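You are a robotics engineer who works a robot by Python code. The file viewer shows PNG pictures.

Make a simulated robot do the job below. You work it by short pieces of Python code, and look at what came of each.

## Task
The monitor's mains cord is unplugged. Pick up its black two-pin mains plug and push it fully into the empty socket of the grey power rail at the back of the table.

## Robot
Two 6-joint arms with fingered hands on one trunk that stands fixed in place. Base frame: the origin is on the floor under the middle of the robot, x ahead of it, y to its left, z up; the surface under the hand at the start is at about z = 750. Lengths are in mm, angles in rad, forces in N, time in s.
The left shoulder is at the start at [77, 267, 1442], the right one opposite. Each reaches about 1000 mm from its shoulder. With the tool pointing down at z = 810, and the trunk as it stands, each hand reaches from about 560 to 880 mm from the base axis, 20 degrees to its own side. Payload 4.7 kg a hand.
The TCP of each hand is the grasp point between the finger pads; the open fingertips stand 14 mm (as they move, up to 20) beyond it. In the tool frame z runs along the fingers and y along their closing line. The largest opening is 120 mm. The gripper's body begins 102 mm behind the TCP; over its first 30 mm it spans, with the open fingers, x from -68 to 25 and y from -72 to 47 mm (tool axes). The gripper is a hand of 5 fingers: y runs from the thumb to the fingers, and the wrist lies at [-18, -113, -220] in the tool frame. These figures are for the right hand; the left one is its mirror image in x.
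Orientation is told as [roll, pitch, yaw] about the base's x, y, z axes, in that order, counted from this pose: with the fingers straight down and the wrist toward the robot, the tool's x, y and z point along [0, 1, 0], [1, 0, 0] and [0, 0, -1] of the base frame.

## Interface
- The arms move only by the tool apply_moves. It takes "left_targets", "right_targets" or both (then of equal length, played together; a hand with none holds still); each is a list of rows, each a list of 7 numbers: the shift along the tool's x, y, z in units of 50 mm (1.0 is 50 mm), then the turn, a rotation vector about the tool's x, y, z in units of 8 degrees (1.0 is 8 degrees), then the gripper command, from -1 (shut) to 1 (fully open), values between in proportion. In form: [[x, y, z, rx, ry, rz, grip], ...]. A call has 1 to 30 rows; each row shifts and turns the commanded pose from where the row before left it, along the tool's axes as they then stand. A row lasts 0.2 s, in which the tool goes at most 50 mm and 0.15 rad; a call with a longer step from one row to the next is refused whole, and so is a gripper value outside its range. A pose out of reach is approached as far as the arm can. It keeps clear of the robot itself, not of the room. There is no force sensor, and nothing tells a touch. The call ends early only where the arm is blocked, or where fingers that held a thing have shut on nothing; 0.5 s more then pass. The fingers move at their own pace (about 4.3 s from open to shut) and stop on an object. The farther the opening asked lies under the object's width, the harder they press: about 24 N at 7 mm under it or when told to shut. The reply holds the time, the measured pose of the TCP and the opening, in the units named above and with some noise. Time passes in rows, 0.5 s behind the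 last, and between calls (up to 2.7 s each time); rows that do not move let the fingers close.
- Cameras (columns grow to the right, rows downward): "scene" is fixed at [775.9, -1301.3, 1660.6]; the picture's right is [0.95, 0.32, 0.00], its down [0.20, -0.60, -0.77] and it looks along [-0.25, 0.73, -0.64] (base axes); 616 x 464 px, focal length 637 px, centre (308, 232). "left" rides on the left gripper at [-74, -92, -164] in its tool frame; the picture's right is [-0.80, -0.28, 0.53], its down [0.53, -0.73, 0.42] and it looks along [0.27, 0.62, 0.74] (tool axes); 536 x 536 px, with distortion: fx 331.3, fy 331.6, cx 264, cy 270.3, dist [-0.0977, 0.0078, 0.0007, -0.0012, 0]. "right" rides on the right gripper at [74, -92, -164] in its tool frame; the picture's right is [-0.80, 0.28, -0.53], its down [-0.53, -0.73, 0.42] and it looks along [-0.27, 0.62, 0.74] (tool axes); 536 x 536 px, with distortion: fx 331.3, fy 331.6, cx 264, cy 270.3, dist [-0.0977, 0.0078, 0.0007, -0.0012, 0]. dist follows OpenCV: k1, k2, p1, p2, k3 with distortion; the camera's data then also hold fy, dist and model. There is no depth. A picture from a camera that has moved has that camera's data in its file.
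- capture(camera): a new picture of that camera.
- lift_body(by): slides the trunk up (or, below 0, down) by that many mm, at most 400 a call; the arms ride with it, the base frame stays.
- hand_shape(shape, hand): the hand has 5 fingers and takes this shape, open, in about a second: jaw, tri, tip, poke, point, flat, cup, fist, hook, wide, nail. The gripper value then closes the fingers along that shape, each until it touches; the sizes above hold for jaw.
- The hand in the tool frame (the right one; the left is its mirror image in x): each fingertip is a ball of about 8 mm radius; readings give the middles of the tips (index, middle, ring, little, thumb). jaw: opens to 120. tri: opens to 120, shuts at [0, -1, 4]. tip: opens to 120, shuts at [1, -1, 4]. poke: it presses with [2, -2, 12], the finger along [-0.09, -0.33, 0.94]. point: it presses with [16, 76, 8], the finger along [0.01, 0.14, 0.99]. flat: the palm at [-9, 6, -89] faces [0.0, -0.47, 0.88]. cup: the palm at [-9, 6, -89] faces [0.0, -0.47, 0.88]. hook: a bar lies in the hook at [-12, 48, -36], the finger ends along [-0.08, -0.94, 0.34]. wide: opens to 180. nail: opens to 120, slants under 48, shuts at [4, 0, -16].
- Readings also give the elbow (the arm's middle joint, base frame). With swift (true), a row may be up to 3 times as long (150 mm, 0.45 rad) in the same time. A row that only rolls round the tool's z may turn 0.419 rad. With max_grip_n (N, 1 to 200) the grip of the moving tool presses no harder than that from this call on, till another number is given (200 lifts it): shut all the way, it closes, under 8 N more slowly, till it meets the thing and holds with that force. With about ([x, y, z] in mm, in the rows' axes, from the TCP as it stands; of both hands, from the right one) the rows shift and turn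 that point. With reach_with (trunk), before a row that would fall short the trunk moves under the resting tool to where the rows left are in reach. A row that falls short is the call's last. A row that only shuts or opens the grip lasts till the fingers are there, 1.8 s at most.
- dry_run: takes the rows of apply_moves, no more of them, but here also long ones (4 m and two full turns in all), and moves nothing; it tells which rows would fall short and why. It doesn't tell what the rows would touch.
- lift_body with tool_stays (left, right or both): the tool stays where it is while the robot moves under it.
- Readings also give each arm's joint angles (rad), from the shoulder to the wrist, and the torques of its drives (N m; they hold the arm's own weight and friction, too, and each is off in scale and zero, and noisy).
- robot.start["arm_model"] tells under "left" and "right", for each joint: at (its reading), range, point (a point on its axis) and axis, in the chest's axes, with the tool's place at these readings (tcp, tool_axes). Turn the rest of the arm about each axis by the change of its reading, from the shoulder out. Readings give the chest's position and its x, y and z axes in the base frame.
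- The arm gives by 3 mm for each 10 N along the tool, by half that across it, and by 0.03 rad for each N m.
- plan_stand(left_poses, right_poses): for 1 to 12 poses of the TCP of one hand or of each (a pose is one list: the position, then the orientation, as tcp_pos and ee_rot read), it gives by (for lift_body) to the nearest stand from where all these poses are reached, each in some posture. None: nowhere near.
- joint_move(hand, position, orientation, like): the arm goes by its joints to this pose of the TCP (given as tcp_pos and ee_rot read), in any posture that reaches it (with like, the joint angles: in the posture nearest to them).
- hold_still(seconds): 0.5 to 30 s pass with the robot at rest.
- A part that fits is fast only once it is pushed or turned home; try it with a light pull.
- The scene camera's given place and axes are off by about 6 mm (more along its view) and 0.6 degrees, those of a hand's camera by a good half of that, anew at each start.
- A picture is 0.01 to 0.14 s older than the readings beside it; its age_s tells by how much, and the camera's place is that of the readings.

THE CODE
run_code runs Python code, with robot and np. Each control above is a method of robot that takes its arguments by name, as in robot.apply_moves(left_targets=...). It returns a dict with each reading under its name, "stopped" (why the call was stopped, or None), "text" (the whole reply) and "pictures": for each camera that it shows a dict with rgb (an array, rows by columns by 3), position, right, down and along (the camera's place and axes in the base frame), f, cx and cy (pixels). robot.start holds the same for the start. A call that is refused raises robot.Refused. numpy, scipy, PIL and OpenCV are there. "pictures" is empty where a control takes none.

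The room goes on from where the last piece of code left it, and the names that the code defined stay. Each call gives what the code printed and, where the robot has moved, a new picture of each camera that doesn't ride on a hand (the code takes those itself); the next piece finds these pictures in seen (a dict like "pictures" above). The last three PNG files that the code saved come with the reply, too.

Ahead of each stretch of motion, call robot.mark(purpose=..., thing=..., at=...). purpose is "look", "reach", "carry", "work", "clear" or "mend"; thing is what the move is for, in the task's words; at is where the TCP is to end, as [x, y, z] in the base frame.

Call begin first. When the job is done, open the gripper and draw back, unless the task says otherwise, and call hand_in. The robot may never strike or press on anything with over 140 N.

Request:
begin()

```text
The code runs in /workdir/runs/start0.
time: 0.0
left_tcp_pos: [601.8, 264.9, 1027.2]
left_ee_rot: [-0.002, 0.003, 0.0]
left_grip_width: 119.5
left_shape: jaw
left_fingertips: [[-7.0, 67.8, 3.8], [12.7, 68.0, 5.8], [33.0, 68.7, 0.3], [51.9, 67.6, -22.4], [0.2, -68.9, 3.1]]
left_joint angles: [0.293, 0.169, 0.0, 2.059, 0.117, -1.691, 0.152]
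left_joint torques: [17.5, 3.7, -0.59, 5.64, -0.15, 1.49, 0.04]
left_elbow: [229.0, 330.4, 1046.2]
right_tcp_pos: [390.9, -543.0, 1089.0]
right_ee_rot: [0.001, 0.003, -0.001]
right_grip_width: 119.6
right_shape: jaw
right_fingertips: [[7.1, 68.3, 4.3], [-13.2, 68.1, 4.5], [-33.5, 68.4, 0.3], [-50.8, 67.7, -21.5], [0.1, -68.9, 3.3]]
right_joint angles: [-0.661, 1.724, 0.0, 2.26, 0.532, -0.545, 1.199]
right_joint torques: [5.72, 16.72, -0.42, 1.21, -0.71, 0.52, 0.0]
right_elbow: [44.6, -686.5, 1503.0]
trunk travel left (down, up): [-917.0, 23.0]
chest position: [3.6, -2.6, 1440.2]
chest axes: [[1.0, 0.0004, -0.0025], [-0.0004, 1.0, 0.0016], [0.0025, -0.0016, 1.0]]
at 0 s; pictures: scene
```

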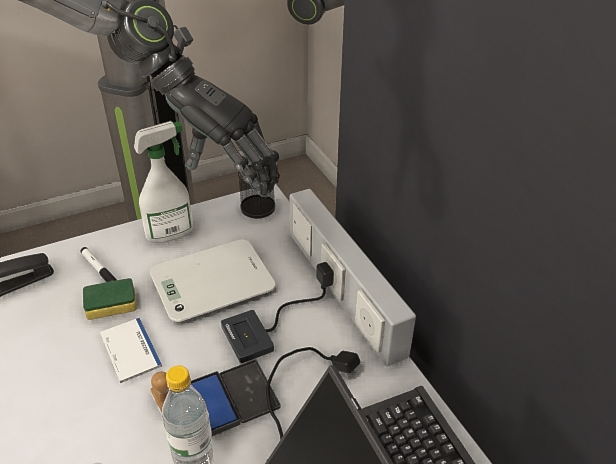

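```python
from PIL import Image
import cv2
print(robot.start.keys())
P={}
for c in ['scene','left','right']:
    r=robot.capture(camera=c)
    p=r['pictures'][c]; P[c]=p
    print(c,{k:v for k,v in p.items() if k!='rgb'})
    im=Image.fromarray(p['rgb'])
    im.resize((im.width*2,im.height*2),Image.LANCZOS).save(f'{c}.png')
print(robot.start['arm_model'])
```

```text
dict_keys(['stopped', 'text', 'time', 'left_tcp_pos', 'left_ee_rot', 'left_grip_width', 'left_shape', 'left_fingertips', 'left_joint angles', 'left_joint torques', 'left_elbow', 'right_tcp_pos', 'right_ee_rot', 'right_grip_width', 'right_shape', 'right_fingertips', 'right_joint angles', 'right_joint torques', 'right_elbow', 'trunk travel left (down, up)', 'chest position', 'chest axes', 'pictures', 'arm_model'])
scene {'position': array([  775.9, -1301.3,  1660.6]), 'right': array([0.9474, 0.3201, 0.    ]), 'down': array([ 0.204 , -0.6038, -0.7705]), 'along': array([-0.2467,  0.73  , -0.6374]), 'f': 637.4, 'cx': 308.0, 'cy': 232.0, 'age_s': 0.056}
left {'position': array([ 509.1,  190. , 1190.4]), 'right': array([-0.2791, -0.804 , -0.5251]), 'down': array([-0.7339,  0.5312, -0.4234]), 'along': array([ 0.6194,  0.2672, -0.7382]), 'f': 331.3, 'cx': 264.0, 'cy': 270.3, 'fy': 331.6, 'dist': array([-0.0977,  0.0078,  0.0007, -0.0012,  0.    ]), 'model': 'radial', 'age_s': 0.034}
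right {'position': array([ 299.6, -470.9, 1253. ]), 'right': array([ 0.2801, -0.804 ,  0.5244]), 'down': array([-0.7333, -0.5318, -0.4236]), 'along': array([ 0.6196, -0.2658, -0.7386]), 'f': 331.3, 'cx': 264.0, 'cy': 270.3, 'fy': 331.6, 'dist': array([-0.0977,  0.0078,  0.0007, -0.0012,  0.    ]), 'model': 'radial', 'age_s': 0.022}
{'left': {'at': [0.29391, 0.1686, 0.0, 2.05862, 0.11711, -1.69105, 0.15115], 'range': [[-1.15192, 2.96706], [-0.40143, 2.56563], [0.0, 0.0], [0.03491, 2.51327], [-2.86234, 2.86234], [-2.00713, 2.00713], [-3.00197, 3.00197]], 'point': [[66.4, 193.6, 0.2], [72.9, 268.8, 1.0], [110.0, 288.5, -120.0], [227.5, 331.7, -393.3], [324.3, 319.4, -344.1], [481.5, 286.8, -191.2], [514.7, 286.7, -235.0]], 'axis': [[0.0007, -0.9558, -0.294], [0.9564, -0.0852, 0.2794], [0.0, 0.0, 0.0], [-0.0375, -0.9844, -0.1717], [-0.7091, 0.1473, -0.6896], [-0.1195, -0.9889, -0.0883], [-0.6049, 0.002, 0.7963]], 'slides': [False, False, False, False, False, False, False], 'tcp': [595.8, 268.4, -411.1], 'tool_axes': [[-0.0004, 1.0, -0.0028], [1.0, 0.0004, 0.0038], [0.0038, -0.0028, -1.0]]}, 'right': {'at': [-0.66165, 1.72491, 0.0, 2.26003, 0.53198, -0.54437, 1.19887], 'range': [[-1.15192, 2.96706], [-0.40143, 2.56563], [0.0, 0.0], [0.03491, 2.51327], [-2.86234, 2.86234], [-2.00713, 2.00713], [-3.00197, 3.00197]], 'point': [[66.4, -189.0, 0.8], [52.7, -263.1, 5.4], [41.2, -388.5, 29.0], [39.9, -686.9, 65.1], [123.6, -664.9, -1.7], [271.5, -558.2, -127.7], [304.7, -558.2, -171.5]], 'axis': [[-0.0007, -0.9549, 0.297], [-0.7904, 0.1825, 0.5847], [0.0, 0.0, 0.0], [0.606, 0.0931, 0.79], [0.6671, 0.4816, -0.5684], [0.742, -0.3618, 0.5643], [0.6049, -0.0014, -0.7963]], 'slides': [False, False, False, False, False, False, False], 'tcp': [385.7, -540.7, -347.6], 'tool_axes': [[-0.0004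, 1.0, -0.0021], [1.0, 0.0004, 0.0038], [0.0038, -0.0021, -1.0]]}}
at 0 s; pictures: scene.png, left.png, right.png
```

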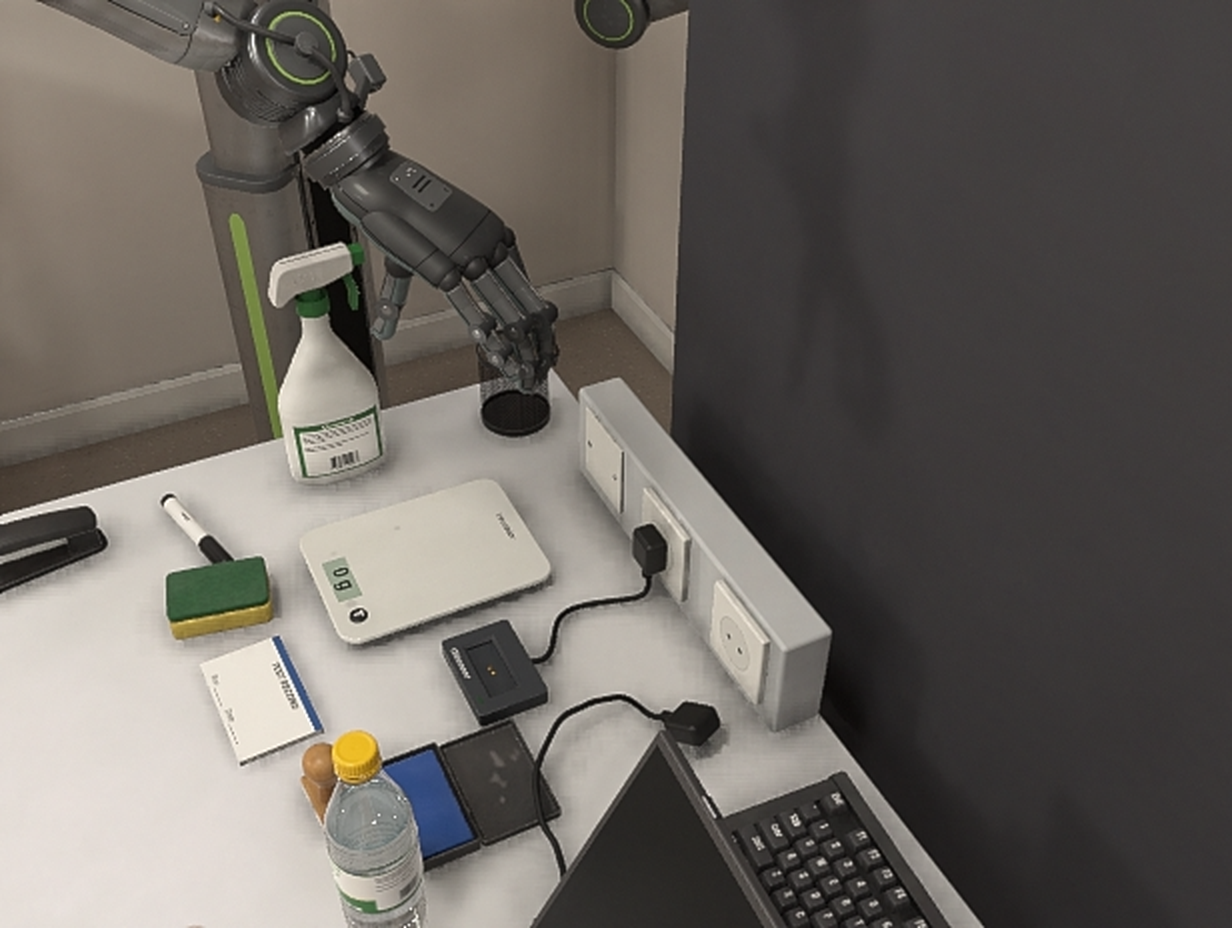

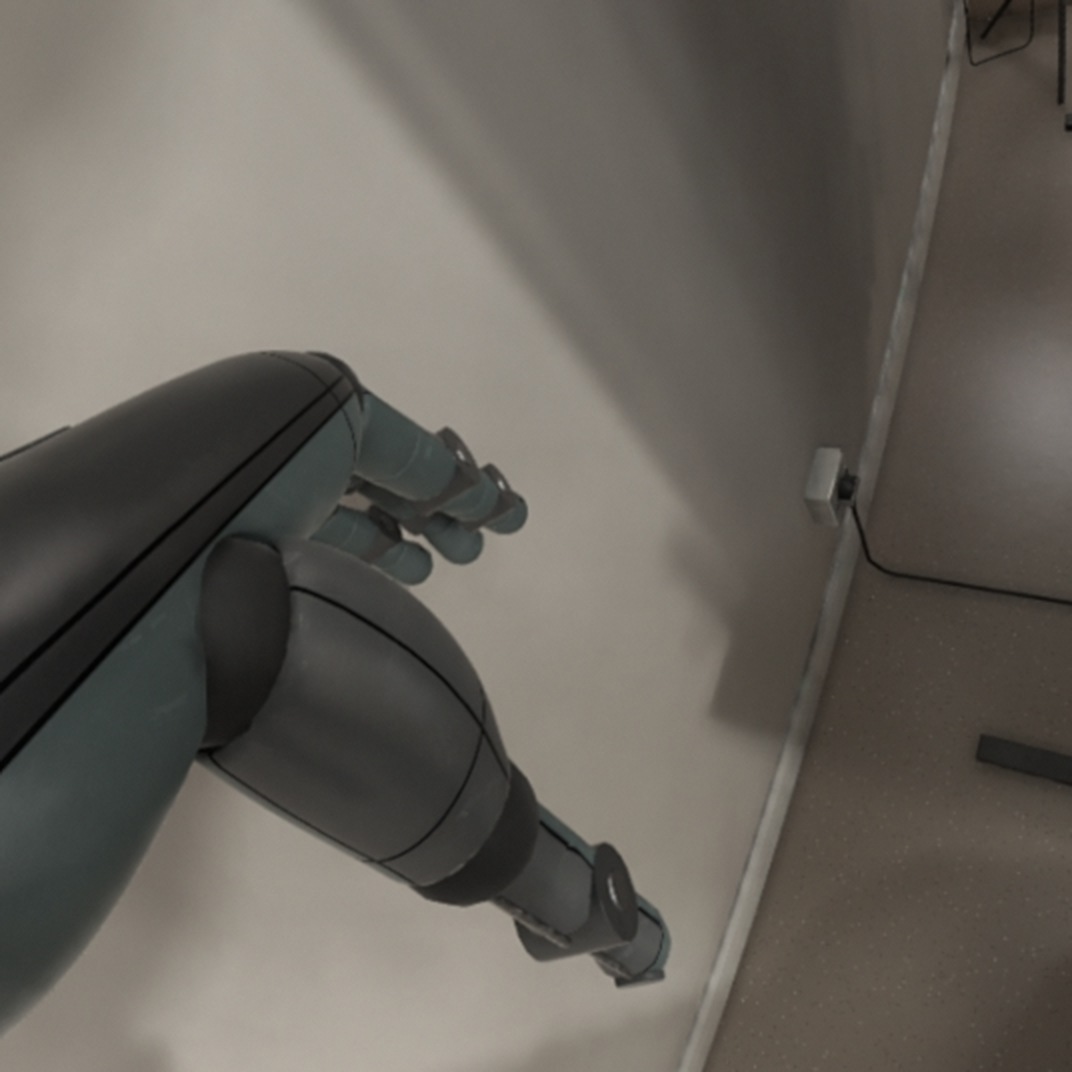

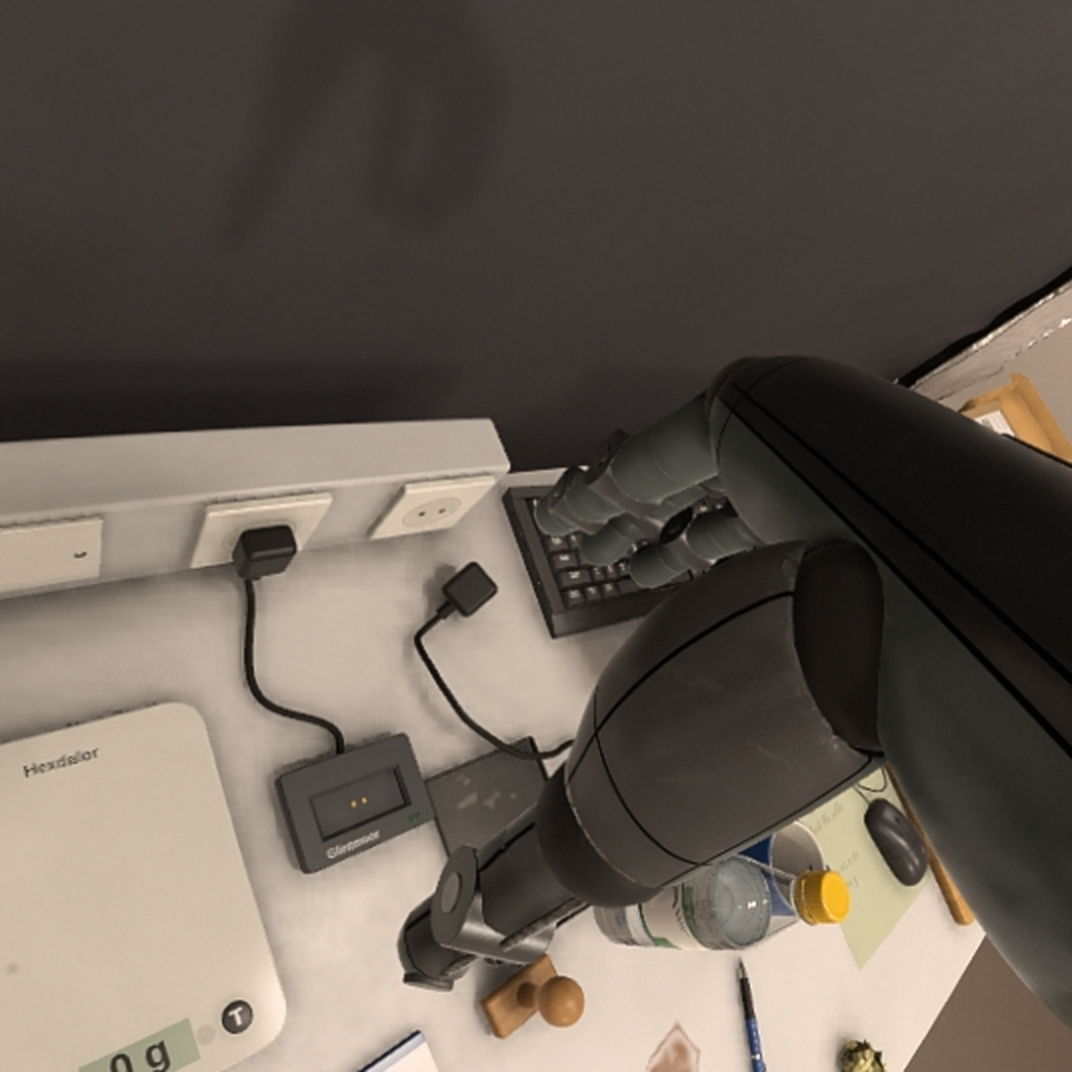

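```python
from scipy.spatial.transform import Rotation as Rot
def Kof(p): return np.array([[p['f'],0,p['cx']],[0,p.get('fy',p['f']),p['cy']],[0,0,1.]])
def Rc(p): return np.stack([p['right'],p['down'],p['along']],1)
def ray(p,u,v):
    d=p.get('dist',None)
    if d is None: x=(u-p['cx'])/p['f']; y=(v-p['cy'])/p['f']
    else: x,y=cv2.undistortPointsIter(np.array([[[u,v]]],float),Kof(p),np.array(d,float),None,None,(3,50,1e-8))[0,0]
    r=Rc(p)@np.array([x,y,1.]); return np.array(p['position'],float),r/np.linalg.norm(r)
def onz(p,u,v,z):
    o,d=ray(p,u,v); return o+d*(z-o[2])/d[2]
def onplane(p,u,v,p0,n):
    o,d=ray(p,u,v); return o+d*((np.array(p0)-o)@n)/(d@n)
def tri(*obs):
    A=np.zeros((3,3));b=np.zeros(3);rs=[ray(*o) for o in obs]
    for o,d in rs:
        M=np.eye(3)-np.outer(d,d);A+=M;b+=M@o
    X=np.linalg.solve(A,b)
    return X,[np.linalg.norm(np.cross(X-o,d)) for o,d in rs]
def proj(p,X):
    X=np.atleast_2d(X).astype(float)
    c=(X-p['position'])@Rc(p)
    d=p.get('dist',None); d=np.zeros(5) if d is None else np.array(d,float)
    return cv2.projectPoints(c,np.zeros(3),np.zeros(3),Kof(p),d)[0][:,0]
from PIL import ImageDraw
def crop(p,box,s,name,gamma=1.0,pts=None,grid=10,lines=None):
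    a=p['rgb'] if isinstance(p,dict) else p
    a=(255*(np.clip(a,0,255)/255.)**gamma).astype(np.uint8)
    x0,y0,x1,y1=box
    im=Image.fromarray(a).crop(box).resize(((x1-x0)*s,(y1-y0)*s),Image.BICUBIC)
    d=ImageDraw.Draw(im)
    f=lambda u,v:((u-x0+.5)*s,(v-y0+.5)*s)
    if grid:
        for x in range(-(-x0//grid)*grid,x1,grid):
            X=f(x,0)[0]; d.line([(X,0),(X,8)],fill='red'); d.text((X+2,8),str(x),fill='red')
        for y in range(-(-y0//grid)*grid,y1,grid):
            Y=f(0,y)[1]; d.line([(0,Y),(8,Y)],fill='red'); d.text((10,Y-5),str(y),fill='red')
    if pts is not None:
        for u,v in pts:
            X,Y=f(u,v); d.ellipse([X-2,Y-2,X+2,Y+2],outline='lime')
    if lines is not None:
        for a_,b_ in lines: d.line([f(*a_),f(*b_)],fill='lime')
    im.save(name)
def avgcap(c,n=8):
    ps=[robot.capture(camera=c)['pictures'][c] for i in range(n)]
    p=dict(ps[-1]); p['rgb']=np.mean([q['rgb'] for q in ps],0)
    for k in ['position','right','down','along']: p[k]=np.mean([q[k] for q in ps],0)
    return p
S0=avgcap('scene'); R0=avgcap('right')
crop(S0,(300,270,430,400),8,'a.png',0.7)
crop(R0,(170,200,290,330),8,'b.png',0.7)
crop(R0,(80,230,180,320),10,'c.png',0.7)
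```

```text
at 0 s; pictures: a.png, b.png, c.png
```

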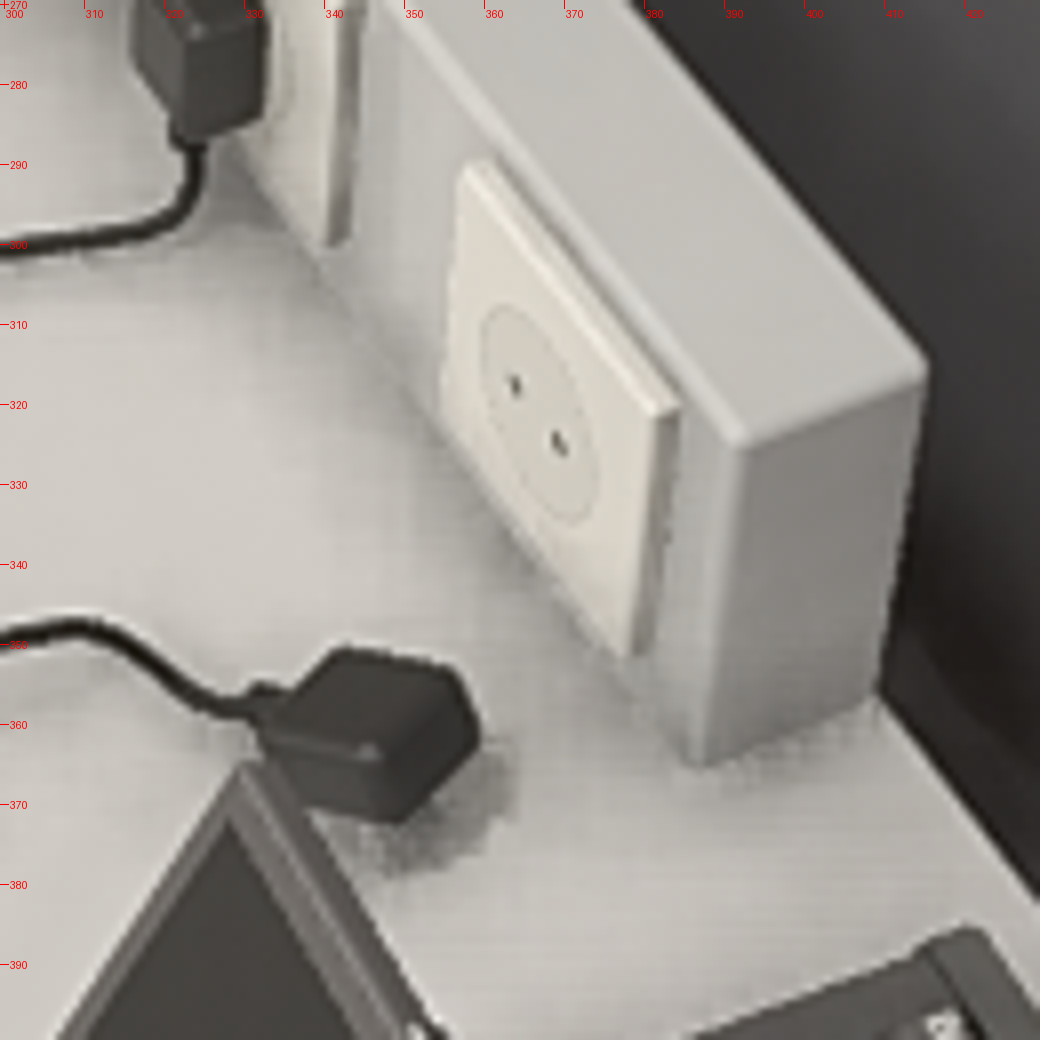

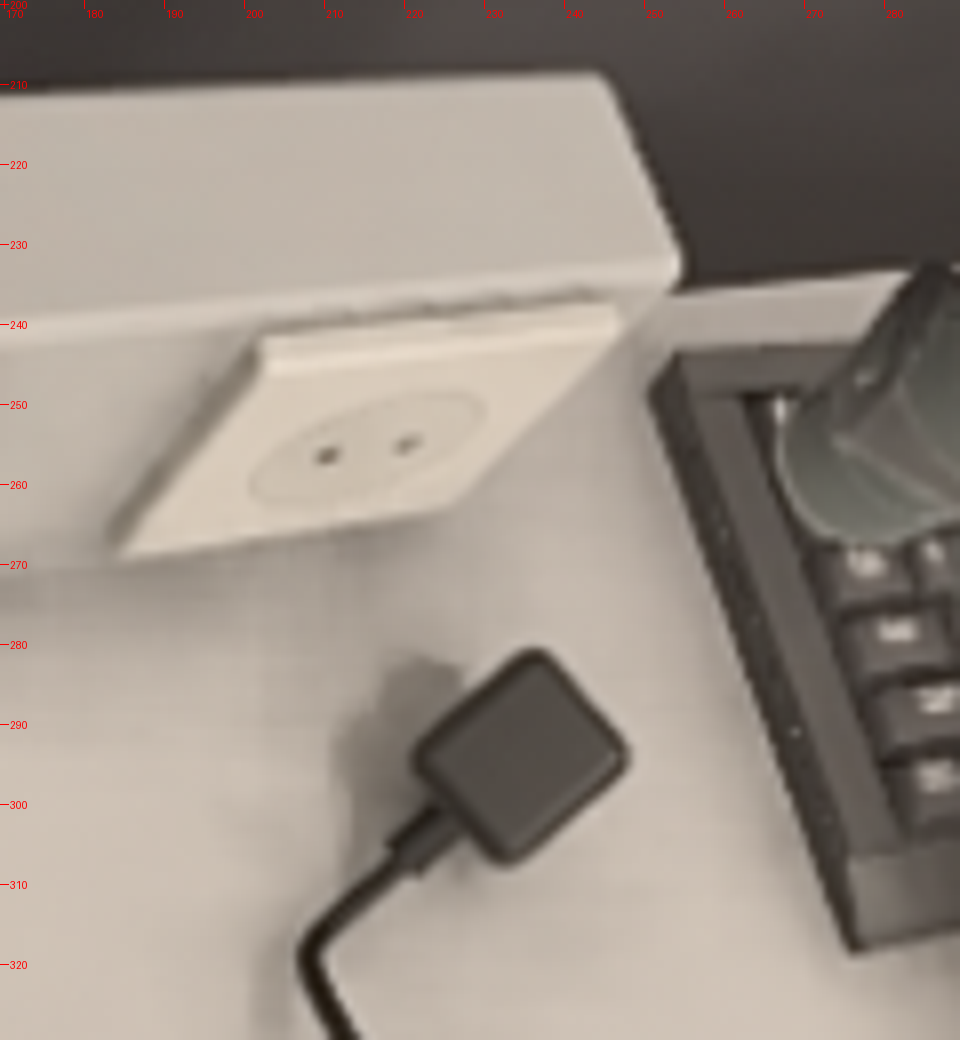

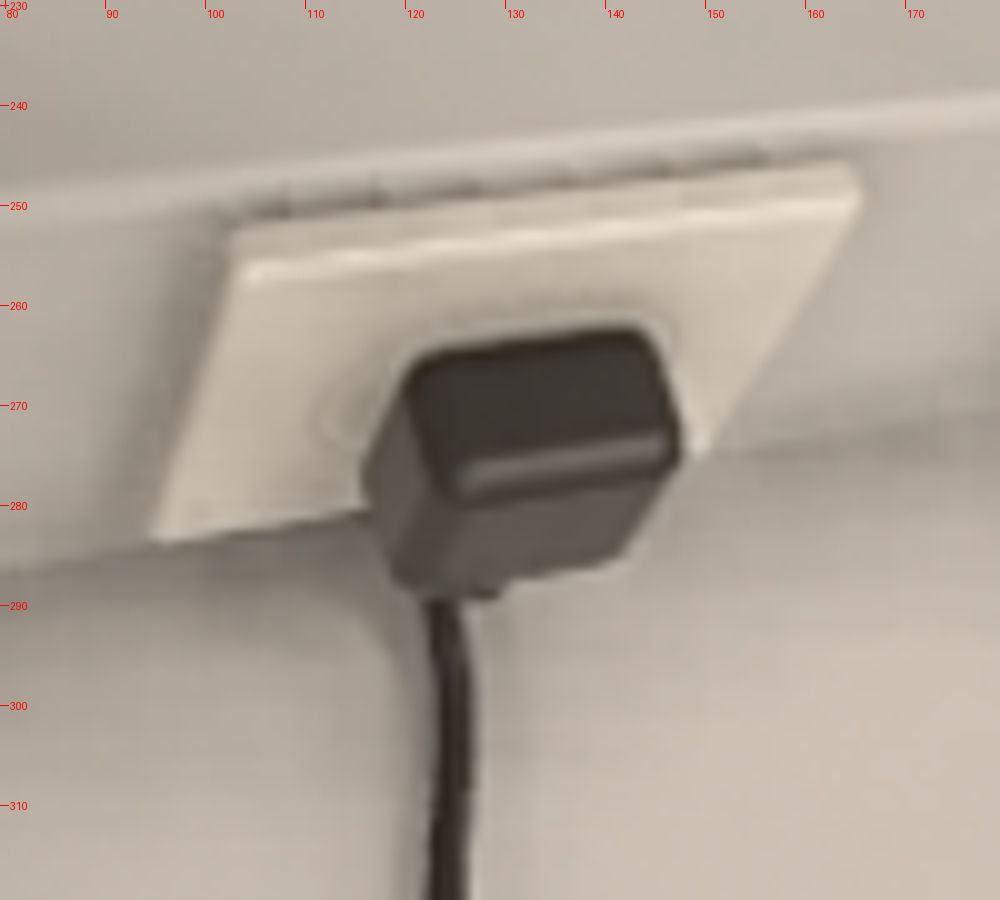

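```python
np.set_printoptions(precision=1,suppress=True)
pairs={'holeL':((363.9,317.6),(210.3,256.3)),'holeR':((369.3,324.8),(220.2,254.9)),
'TL':((357,291),(202.5,246)),'TR':((381.3,321.5),(247.5,240.5)),'BR':((378,351.5),(226,263)),'BL':((354.3,321),(184,269.5)),
'railTRf':((392,325),(255,233)),'railTRb':((415.5,315),(245,208.5)),
'pA':((342,350),(220.5,294)),'pB':((356,353),(236.3,280)),'pC':((345.5,363.5),(248.5,294)),'pD':((331.5,360.5),(232.7,308)),
'cap':((178,373),(417,448.5)),'dock':((245.5,335.3),(179.3,400.7)),'T':((179,307),(118,508)),
'kb':((421,386),(254,244))}
for k,(a,b) in pairs.items():
    X,e=tri((S0,*a),(R0,*b)); print(k,X,np.round(e,1))
crop(S0,(130,330,400,464),4,'a.png',0.7,grid=20)
crop(R0,(180,220,536,536),3,'b.png',0.7,grid=20)
crop(S0,(130,20,320,220),5,'c.png',0.6,grid=20)
```

```text
holeL [ 622.5 -532.2  820.8] [1.7 1.7]
holeR [ 635.9 -545.6  820.7] [1.8 1.8]
TL [ 601.7 -509.5  859.3] [1.8 1.8]
TR [ 660.  -567.8  860.9] [1.9 1.9]
BR [ 659.  -567.8  781.9] [0.8 0.8]
BL [ 600.4 -509.7  780.7] [1.6 1.6]
railTRf [ 679.4 -573.2  865. ] [2.1 2.1]
railTRb [ 712.2 -539.4  866.4] [2.3 2.3]
pA [ 597.8 -583.3  780.1] [1.1 1.1]
pB [ 626.9 -594.8  797.3] [2.3 2.3]
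pC [ 615.7 -624.1  798.3] [1.5 1.5]
pD [ 586.9 -612.5  780.6] [0.6 0.6]
cap [ 435.5 -847.1  968.6] [2.3 2.3]
dock [ 416.7 -596.5  766.6] [0.3 0.3]
T [ 271.  -578.2  774.4] [0.5 0.5]
kb [ 745.6 -605.7  769.8] [2.5 2.5]
at 0 s; pictures: a.png, b.png, c.png
```

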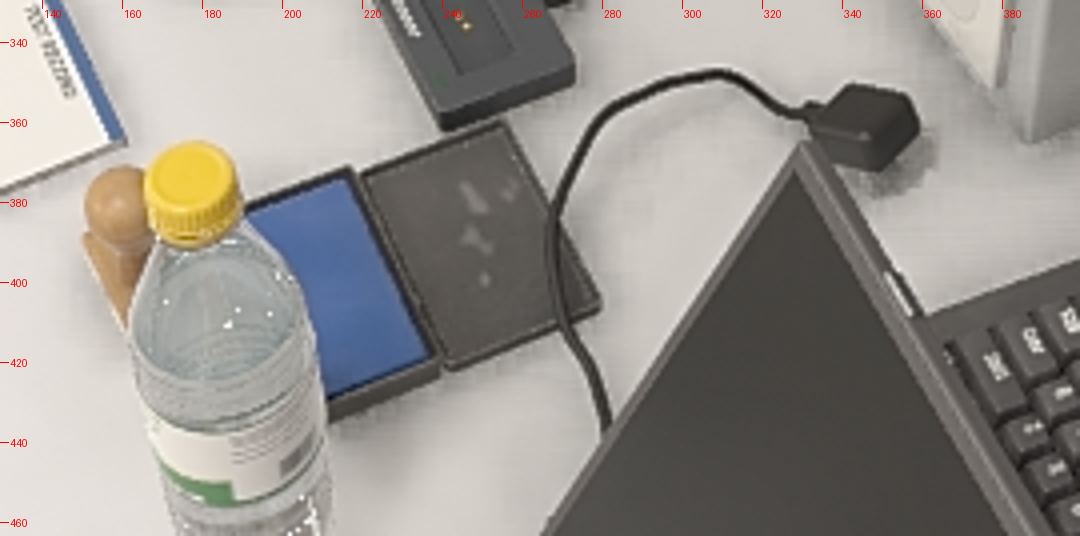

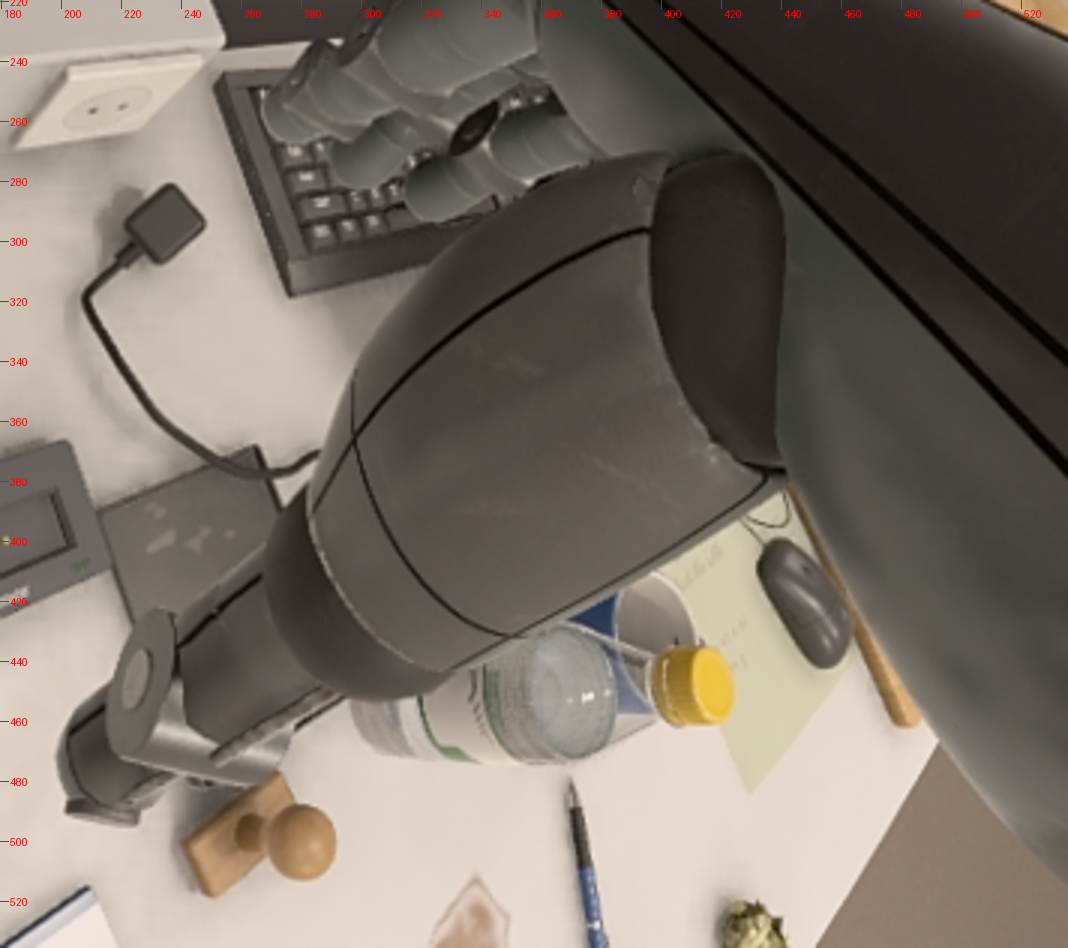

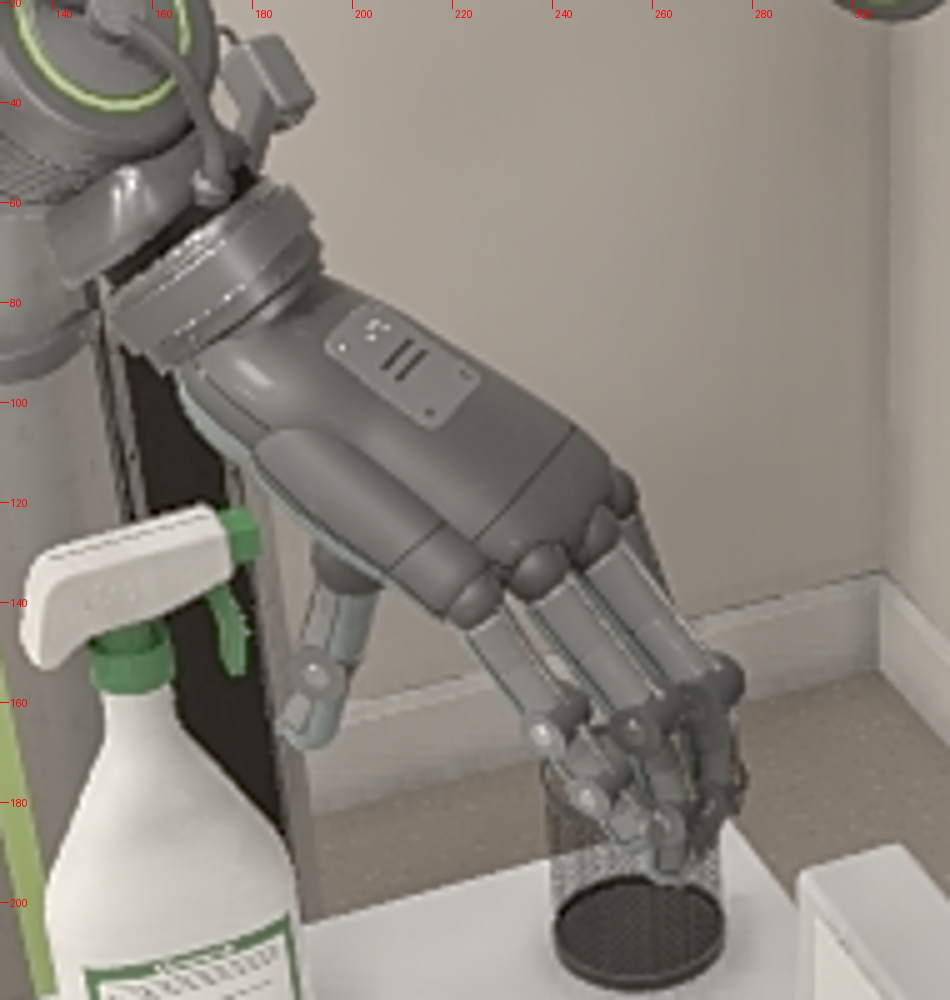

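```python
def stretch(p,box,s,name,lo,hi,grid=20):
    a=np.clip((p['rgb']-lo)/(hi-lo),0,1)*255
    crop(a,box,s,name,1.0,grid=grid)
stretch(S0,(300,0,616,464),2,'a.png',20,90)
stretch(R0,(0,0,536,260),2,'b.png',20,90)
L0=avgcap('left')
crop(L0,(336,0,536,536),2,'c.png',0.7,grid=20)
n=np.array([1,1,0])/2**.5; wv=np.array([1,-1,0])/2**.5
for uv in [(409,356),(490,464),(277,186),(0,257)]:
    X=onz(S0,*uv,750);print(uv,X,X@n,X@wv)
```

```text
(409, 356) [ 710.1 -534.2  750. ] 124.40534039221383 879.8236360281829
(490, 464) [ 873.2 -704.4  750. ] 119.34085167166218 1115.5410106755503
(277, 186) [ 294.6 -114.9  750. ] 127.07830634525382 289.5706302480385
(0, 257) [-174.1 -548.9  750. ] -511.21886529754704 265.0281114658651
at 0 s; pictures: a.png, b.png, c.png
```

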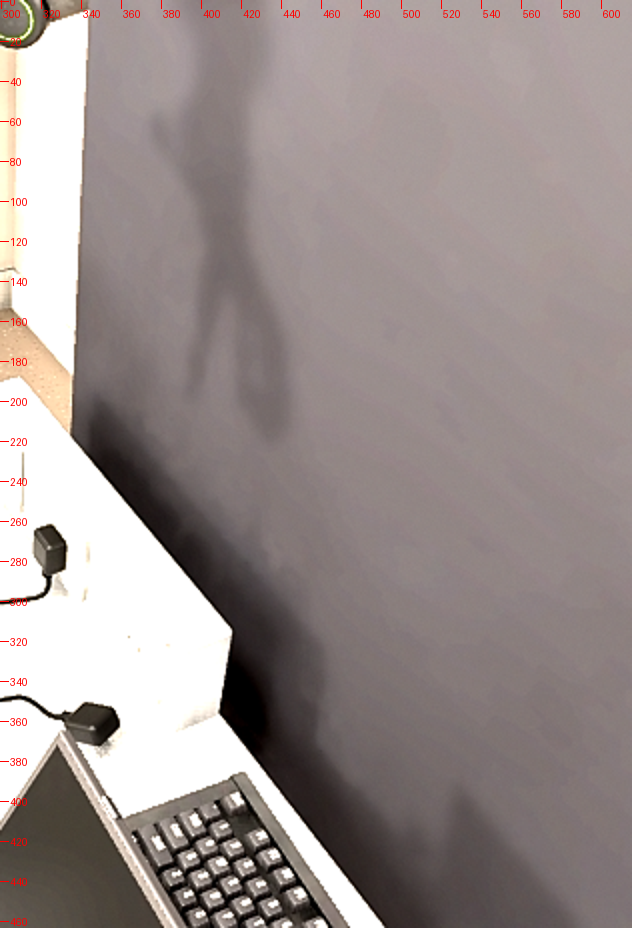

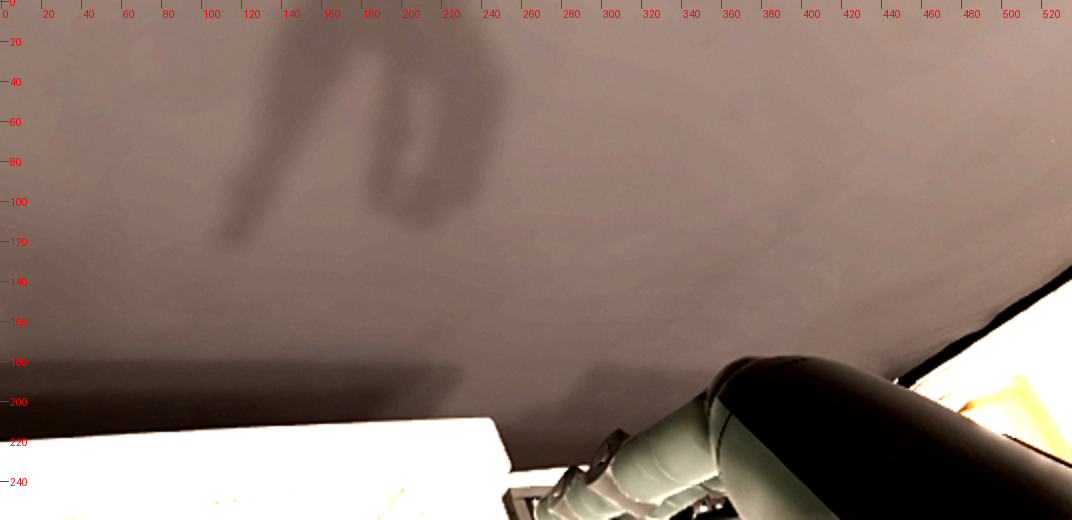

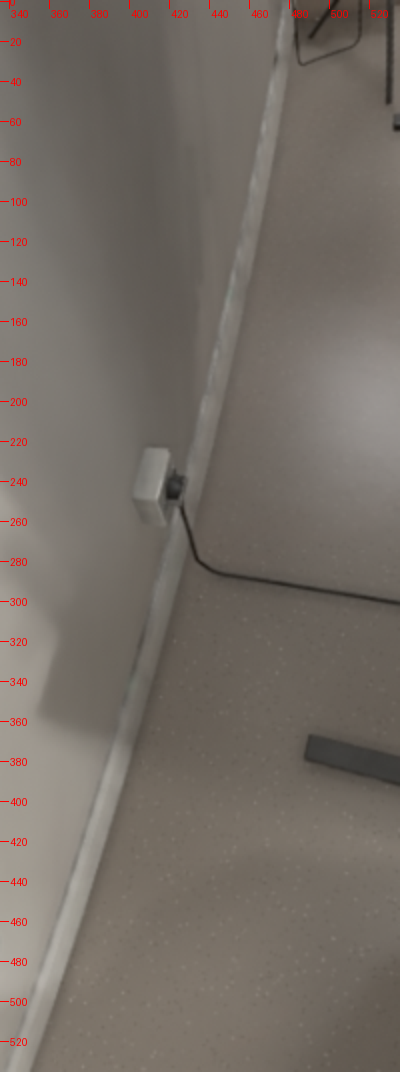

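```python
for a,b in [((396,200),(113,123)),((435,220),(213,115)),((462,322),(231,184))]:
    X,e=tri((S0,*a),(R0,*b));print(X,e,X@n,X@wv)
for d in [130,170,210]:
    X=onplane(S0,340,100,n*d,n);print('edge',X,X@wv)
print('foot',onz(L0,489,373,20),onz(L0,536,385,20))
from scipy.optimize import least_squares
AM=robot.start['arm_model']['right']
chP=np.array(robot.start['chest position']);chA=np.array(robot.start['chest axes']).T
B0=np.array([[0,1,0],[1,0,0],[0,0,-1.]]).T
def R_of(rpy): return Rot.from_euler('xyz',rpy).as_matrix()@B0
def rpy_of(R): return Rot.from_matrix(R@B0.T).as_euler('xyz')
def fk(q,dz=0):
    R=np.eye(3);t=np.zeros(3);pts=[]
    for i in range(7):
        p=np.array(AM['point'][i]);a=np.array(AM['axis'][i])
        pts.append(R@p+t)
        if np.linalg.norm(a)<.5: continue
        Ri=Rot.from_rotvec(a/np.linalg.norm(a)*(q[i]-AM['at'][i])).as_matrix()
        t=t+R@(p-Ri@p);R=R@Ri
    T=R@np.array(AM['tcp'])+t;A=R@np.array(AM['tool_axes']).T
    o=chP+[0,0,dz]
    return chA@T+o,chA@A,np.array(pts)@chA.T+o
idx=[0,1,3,4,5,6];rng=np.array(AM['range'])[idx]
def ik(T,A,q0,dz=0):
    def f(x):
        q=np.zeros(7);q[idx]=x;t,a,_=fk(q,dz)
        return np.r_[t-T,300*Rot.from_matrix(a.T@A).as_rotvec()]
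    s=least_squares(f,np.clip(np.array(q0)[idx],rng[:,0]+1e-3,rng[:,1]-1e-3),bounds=(rng[:,0],rng[:,1]))
    q=np.zeros(7);q[idx]=s.x;return q,np.linalg.norm(s.fun)
unit=lambda v:np.array(v,float)/np.linalg.norm(v)
u0=unit([29,-11.5,17.4]);w0=unit(np.cross([0,0,-1],u0));p0=np.cross(u0,w0);print(u0*100,w0*100,p0*100)
c0=np.array([607,-603.7,789])+11*p0
sock=np.array([629.2,-538.9,820.8]);Z=np.array([0,0,1.])
def toolR(p,u,w,th,s=1):
    z=np.cos(th)*p-np.sin(th)*u;y=s*w;return np.stack([np.cross(y,z),y,z],1)
q0=np.array(AM['at'])
np.set_printoptions(precision=2,suppress=True)
tb=lambda X:np.array([X@n,X@wv,X[2]]).round(0)
for s in [1,-1]:
  for th in [15,25,35,45]:
    for nm,T,A in [('pick',c0,toolR(p0,u0,w0,np.radians(th),s)),('ins',sock-11*n,toolR(n,Z,wv,np.radians(th),s))]:
        q,e=ik(T,A,q0);_,_,pts=fk(q)
        print(s,th,nm,q,round(e,1),'elb',tb(pts[3]),'wr',tb(pts[5]),'cam',tb(T+A@[74,-92,-164]))
print([tb(x) for x in fk(q0)[2]])
```

```text
[ 624.6 -329.3  939.6] [np.float64(2.1171462697449575), np.float64(2.1171462697446963)] 208.79216003447073 674.4686780996562
[ 708.7 -420.1  979.8] [np.float64(0.8478283036554513), np.float64(0.8478283036557542)] 204.07804621653366 798.1242759020306
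[ 787.7 -498.8  830.4] [np.float64(0.78789609408883), np.float64(0.7878960940887914)] 204.26917427841627 909.7148959641303
edge [ 504.  -320.2 1122.4] 582.8143294951747
edge [ 482.4 -241.9 1079.5] 512.1492594840419
edge [ 460.7 -163.7 1036.6] 441.48418947290907
foot [673.1  60.1  20. ] [585.9 -28.8  20. ]
[ 81.2 -32.2  48.7] [-36.9 -93.   -0. ] [ 45.3 -18.  -87.3]
1 15 pick [ 0.42  0.4   0.    0.86 -0.31 -1.33  2.06] 0.0 elb [ -94.  495. 1098.] wr [ 80. 751. 989.] cam [101. 854. 957.]
1 15 ins [ 0.23  0.53  0.    0.47  2.77 -0.79 -0.97] 0.0 elb [-193.  481. 1090.] wr [-164.  712.  861.] cam [-86. 734. 935.]
1 25 pick [ 0.55  0.41  0.    0.65 -0.24 -1.36  1.95] 0.0 elb [ -59.  527. 1129.] wr [ 95. 785. 998.] cam [113. 881. 948.]
1 25 ins [ 0.12  0.55  0.    0.8   2.5  -0.48 -0.76] 0.0 elb [-236.  456. 1084.] wr [-154.  712.  898.] cam [-65. 734. 957.]
1 35 pick [ 0.78  0.42  0.    0.17 -0.23 -1.23  1.87] 6.2 elb [   6.  569. 1196.] wr [ 107.  814. 1004.] cam [125. 907. 935.]
1 35 ins [ 0.08  0.57  0.    1.    1.9  -0.32 -0.25] 0.0 elb [-255.  447. 1085.] wr [-138.  712.  932.] cam [-39. 734. 975.]
1 45 pick [ 0.79  0.44  0.    0.17 -0.19 -1.33  1.75] 32.9 elb [   7.  574. 1203.] wr [ 109.  822. 1015.] cam [135. 931. 917.]
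1 45 ins [ 0.06  0.58  0.    1.14  1.1  -0.35  0.46] 0.0 elb [-261.  446. 1086.] wr [-116.  713.  964.] cam [-11. 734. 989.]
-1 15 pick [ 0.61  0.67  0.    0.17 -1.66  1.13  0.81] 10.9 elb [-120.  594. 1195.] wr [-113.  860. 1003.] cam [-124.  795.  920.]
-1 15 ins [ 0.53  0.68  0.    0.17 -1.36  1.72 -0.6 ] 99.5 elb [-144.  583. 1180.] wr [-155.  840.  977.] cam [-125.  918.  792.]
-1 25 pick [ 0.64  0.67  0.    0.17 -1.78  1.2   0.97] 32.7 elb [-111.  600. 1204.] wr [ -98.  871. 1019.] cam [-114.  819.  938.]
-1 25 ins [ 0.57  0.69  0.    0.17 -1.49  1.68 -0.5 ] 82.6 elb [-134.  591. 1190.] wr [-139.  854.  995.] cam [-127.  918.  823.]
-1 35 pick [ 0.66  0.67  0.    0.17 -1.86  1.28  1.11] 57.2 elb [-103.  605. 1211.] wr [ -85.  878. 1031.] cam [-103.  845.  950.]
-1 35 ins [ 0.61  0.69  0.    0.17 -1.62  1.65 -0.39] 68.3 elb [-122.  598. 1200.] wr [-118.  866. 1012.] cam [-124.  918.  854.]
-1 45 pick [-1.15  2.57  0.    1.76  0.83  0.49  0.5 ] 370.0 elb [-169.  612. 1628.] wr [-136.  740. 1329.] cam [-90. 873. 957.]
-1 45 ins [ 0.65  0.68  0.    0.17 -1.76  1.63 -0.27] 57.1 elb [-108.  604. 1209.] wr [ -92.  877. 1028.] cam [-115.  918.  884.]
[array([ -86.,  185., 1441.]), array([-148.,  228., 1445.]), array([-245.,  308., 1468.]), array([-457.,  519., 1504.]), array([-382.,  562., 1437.]), array([-202.,  591., 1311.]), array([-178.,  614., 1267.])]
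at 0 s; pictures: none, as the robot has not moved
```

```python
def inter(rs):
    A=np.zeros((3,3));b=np.zeros(3)
    for o,d in rs:
        d=unit(d);M=np.eye(3)-np.outer(d,d);A+=M;b+=M@np.array(o)
    X=np.linalg.solve(A,b);return X,[np.linalg.norm(np.cross(X-o,unit(d))) for o,d in rs]
a1=np.array([787.7,-498.8,830.4]);a2=np.array([624.6,-329.3,939.6])
Lp,e=inter([(a1,np.array([712,-539,866])-a1),(a2,np.array([322,-543,1078])-a2)]);print(Lp,e)
sh=onplane(S0,531,395,n*205,n)
print('monitor corner',inter([(sh,Lp-sh),ray(S0,330,365)]))
print('spray base',onz(S0,168,228,750),'cup',onz(S0,258,207,750))
def rows_from(T0,A0,poses,grips):
    rows=[];T,A=np.array(T0,float),A0
    if np.isscalar(grips): grips=[grips]*len(poses)
    for (T1,A1),g in zip(poses,grips):
        rows.append([float(x) for x in np.r_[A.T@(T1-T)/50,Rot.from_matrix(A.T@A1).as_rotvec()/np.radians(8),g]])
        T,A=T1,A1
    return rows
def slerp(A0,A1,s): return A0@Rot.from_rotvec(s*Rot.from_matrix(A0.T@A1).as_rotvec()).as_matrix()
def ease(N):
    v=np.minimum(np.minimum(np.arange(1,N+1),np.arange(N,0,-1)),2.5);return np.cumsum(v)/v.sum()
def bez(P,s):
    P=[np.array(x,float) for x in P]
    while len(P)>1: P=[a*(1-s)+b*s for a,b in zip(P[:-1],P[1:])]
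    return P[0]
def meas(N=10):
    rs=[robot.capture(camera='right') for i in range(N)]
    T=np.array([r['right_tcp_pos'] for r in rs]);E=Rot.from_matrix([R_of(r['right_ee_rot']) for r in rs])
    return T.mean(0),E.mean().as_matrix(),rs
r=robot.capture(camera='right');print(r['text'])
Tc=np.array(robot.start['right_tcp_pos']);Ac=R_of(robot.start['right_ee_rot'])
TH=np.radians(20)
Ag=toolR(p0,u0,w0,TH);Tpre=c0-115*Ag[:,2]
poses=[(bez([Tc,[Tpre[0]-30,-560,1050],Tpre],s),slerp(Ac,Ag,s)) for s in ease(16)]
q=q0
for T,A in poses:
    q,e=ik(T,A,q);pts=fk(q)[2];print(T.round(),q,round(e,1),tb(pts[3]),tb(pts[5]),tb(T+A@[74,-92,-164]))
rows=rows_from(Tc,Ac,poses,0.1)
print(robot.dry_run(right_targets=rows)['text'])
```

```text
[ -861.4  -1376.4   1612.61] [np.float64(6.057301272529746), np.float64(6.057301272529173)]
monitor corner (array([ 623.39, -750.02,  957.31]), [np.float64(7.412711094320754), np.float64(7.412711094320759)])
spray base [ 119.37 -346.19  750.  ] cup [ 282.46 -208.64  750.  ]
taken
[ 400. -544. 1087.] [-0.54  1.59  0.    2.25  0.67 -0.69  1.03] 0.0 [-472.  508. 1451.] [-191.  596. 1307.] [-108.  550. 1251.]
[ 419. -546. 1082.] [-0.41  1.44  0.    2.24  0.7  -0.88  0.99] 0.0 [-473.  501. 1389.] [-174.  600. 1301.] [ -86.  564. 1246.]
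[ 441. -549. 1074.] [-0.29  1.29  0.    2.23  0.66 -1.08  1.  ] 0.0 [-459.  499. 1324.] [-151.  606. 1292.] [ -58.  583. 1238.]
[ 461. -552. 1066.] [-0.19  1.16  0.    2.2   0.59 -1.24  1.03] 0.0 [-435.  498. 1271.] [-128.  613. 1282.] [ -32.  602. 1230.]
[ 480. -555. 1056.] [-0.11  1.05  0.    2.16  0.5  -1.38  1.07] 0.0 [-405.  497. 1226.] [-105.  620. 1272.] [  -8.  622. 1220.]
[ 498. -558. 1045.] [-0.05  0.95  0.    2.12  0.41 -1.49  1.1 ] 0.0 [-373.  495. 1190.] [ -82.  628. 1260.] [  14.  644. 1210.]
[ 514. -562. 1034.] [ 0.01  0.86  0.    2.07  0.31 -1.57  1.15] 0.0 [-341.  493. 1161.] [ -60.  637. 1248.] [  34.  666. 1198.]
[ 529. -565. 1020.] [ 0.06  0.78  0.    2.    0.2  -1.64  1.2 ] 0.0 [-309.  490. 1139.] [ -38.  647. 1234.] [  52.  688. 1186.]
[ 542. -569. 1006.] [ 0.11  0.71  0.    1.93  0.11 -1.68  1.26] 0.0 [-279.  488. 1122.] [ -16.  658. 1219.] [  68.  711. 1173.]
[ 555. -574.  991.] [ 0.15  0.65  0.    1.85  0.02 -1.71  1.33] 0.0 [-251.  487. 1110.] [   4.  671. 1204.] [  81.  735. 1158.]
[ 565. -578.  975.] [ 0.2   0.6   0.    1.76 -0.05 -1.73  1.41] 0.0 [-225.  487. 1102.] [  22.  684. 1187.] [  91.  758. 1143.]
[ 575. -583.  957.] [ 0.24  0.56  0.    1.67 -0.11 -1.75  1.51] 0.0 [-202.  489. 1098.] [  39.  699. 1170.] [  98.  781. 1126.]
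[ 582. -588.  938.] [ 0.28  0.53  0.    1.56 -0.15 -1.76  1.62] 0.0 [-180.  492. 1096.] [  55.  714. 1151.] [ 102.  804. 1109.]
[ 589. -593.  918.] [ 0.32  0.5   0.    1.44 -0.18 -1.76  1.74] 0.0 [-159.  497. 1097.] [  68.  730. 1132.] [ 103.  826. 1090.]
[ 593. -597.  902.] [ 0.35  0.49  0.    1.34 -0.19 -1.75  1.83] 0.0 [-143.  502. 1100.] [  77.  744. 1116.] [ 102.  843. 1075.]
[ 595. -599.  893.] [ 0.37  0.48  0.    1.29 -0.19 -1.74  1.89] 0.0 [-136.  505. 1102.] [  80.  751. 1108.] [ 100.  851. 1067.]
every row is in reach
right fingertips at the last pose, as now bent (base frame): [[576.0, -665.0, 893.0], [558.0, -658.0, 889.0], [538.0, -651.0, 890.0], [519.0, -642.0, 909.0], [620.0, -535.0, 893.0]]
at 0 s; pictures: scene
```

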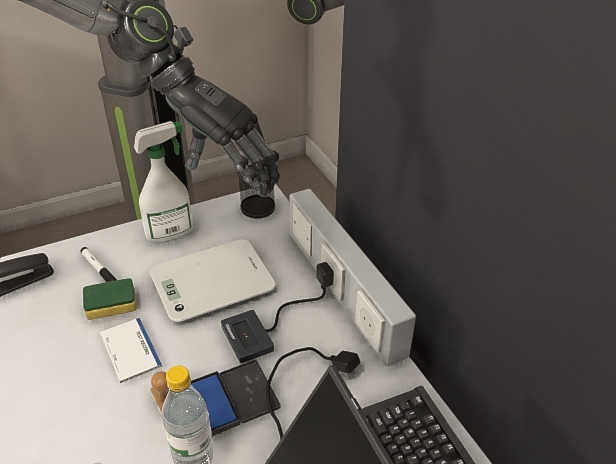

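```python
CT={'position':np.array([74,-92,-164.]),'f':331.3,'fy':331.6,'cx':264.,'cy':270.3,'dist':R0['dist']}
Tm,Am,rs=meas(20)
Rct=Rot.from_matrix([R_of(r['right_ee_rot']).T@Rc(r['pictures']['right']) for r in rs])
pct=np.array([R_of(r['right_ee_rot']).T@(r['pictures']['right']['position']-np.array(r['right_tcp_pos'])) for r in rs])
print(pct.mean(0),pct.std(0),Rct.as_rotvec().std(0)*1000)
print(np.std([r['right_tcp_pos'] for r in rs],0),np.std([r['right_ee_rot'] for r in rs],0)*1000,np.std([r['pictures']['right']['position'] for r in rs],0))
M=Rct.mean().as_matrix();CT.update(right=M[:,0],down=M[:,1],along=M[:,2])
for uv in [(222,494),(275,479),(293,452),(320,452),(350,439),(380,420),(410,400),(440,378)]:
    print(uv,[onplane(CT,*uv,[x,0,0],np.array([1.,0,0])).round() for x in (-10,0,10)])
for uv in [(268,405),(285,375),(300,338),(330,303),(370,277)]:
    print('in',uv,[onplane(CT,*uv,[x,0,0],np.array([1.,0,0])).round() for x in (0,10,20)])
print(proj(CT,np.array(robot.start['right_fingertips'])))
```

```text
Traceback (most recent call last):
  File "code7", line 3, in <module>
    Tm,Am,rs=meas(20)
             ~~~~^^^^
  File "code6", line 28, in meas
    T=np.array([r['right_tcp_pos'] for r in rs]);E=Rot.from_matrix([R_of(r['right_ee_rot']) for r in rs])
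                ~^^^^^^^^^^^^^^^^^
KeyError: 'right_tcp_pos'
at 0 s; pictures: none, as the robot has not moved
```

```python
print(r.keys())
Mn=np.array([[-0.80,0.28,-0.53],[-0.53,-0.73,0.42],[-0.27,0.62,0.74]]).T
M=Ac.T@Rc(R0);print(M*100, Ac.T@(R0['position']-Tc))
U,_,V=np.linalg.svd(M);M=U@V
print(np.std([robot.capture(camera='right')['pictures']['right']['position'] for i in range(5)],0))
CT.update(right=M[:,0],down=M[:,1],along=M[:,2])
for uv in [(222,494),(275,479),(293,452),(320,452),(350,439),(380,420),(410,400),(440,378)]:
    print(uv,[onplane(CT,*uv,[x,0,0],np.array([1.,0,0])).round() for x in (-10,0,10)])
for uv in [(268,405),(285,375),(300,338),(330,303),(370,277)]:
    print('in',uv,[onplane(CT,*uv,[x,0,0],np.array([1.,0,0])).round() for x in (0,10,20)])
print(proj(CT,np.array(robot.start['right_fingertips'])))
crop(R0,(180,200,460,520),3,'a.png',0.6,pts=proj(CT,np.array(robot.start['right_fingertips'])),grid=20)
crop(S0,(130,20,320,220),5,'c.png',0.6,grid=20,pts=proj(S0,Tc+np.array(list(robot.start['right_fingertips'])+[[74,-92,-164],[-18,-113,-220]])@Ac.T))
```

```text
dict_keys(['stopped', 'text', 'taken', 'pictures'])
[[-80.32 -53.3  -26.59]
 [ 27.93 -73.15  62.21]
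 [-52.6   42.53  73.65]] [  72.17  -91.86 -163.65]
[0. 0. 0.]
(222, 494) [array([-10., -81.,   9.]), array([  0., -83., -11.]), array([ 10., -84., -32.])]
(275, 479) [array([-10., -72., -34.]), array([  0., -74., -49.]), array([ 10., -77., -65.])]
(293, 452) [array([-10., -61., -42.]), array([  0., -65., -57.]), array([ 10., -69., -71.])]
(320, 452) [array([-10., -62., -59.]), array([  0., -65., -72.]), array([ 10., -69., -84.])]
(350, 439) [array([-10., -58., -74.]), array([  0., -62., -85.]), array([ 10., -66., -95.])]
(380, 420) [array([-10., -52., -86.]), array([  0., -57., -96.]), array([  10.,  -62., -105.])]
(410, 400) [array([-10., -47., -98.]), array([   0.,  -53., -106.]), array([  10.,  -58., -114.])]
(440, 378) [array([ -10.,  -42., -109.]), array([   0.,  -48., -115.]), array([  10.,  -54., -122.])]
in (268, 405) [array([  0., -44., -29.]), array([ 10., -50., -47.]), array([ 20., -57., -65.])]
in (285, 375) [array([  0., -30., -37.]), array([ 10., -39., -54.]), array([ 20., -47., -71.])]
in (300, 338) [array([  0., -12., -42.]), array([ 10., -23., -58.]), array([ 20., -33., -75.])]
in (330, 303) [array([  0.,   1., -60.]), array([ 10., -11., -74.]), array([ 20., -24., -88.])]
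in (370, 277) [array([  0.,   4., -85.]), array([ 10.,  -9., -95.]), array([  20.,  -22., -106.])]
[[277.69 256.55]
 [299.02 271.69]
 [323.2  283.36]
 [360.58 284.58]
 [218.69 461.1 ]]
at 0 s; pictures: a.png, c.png
```

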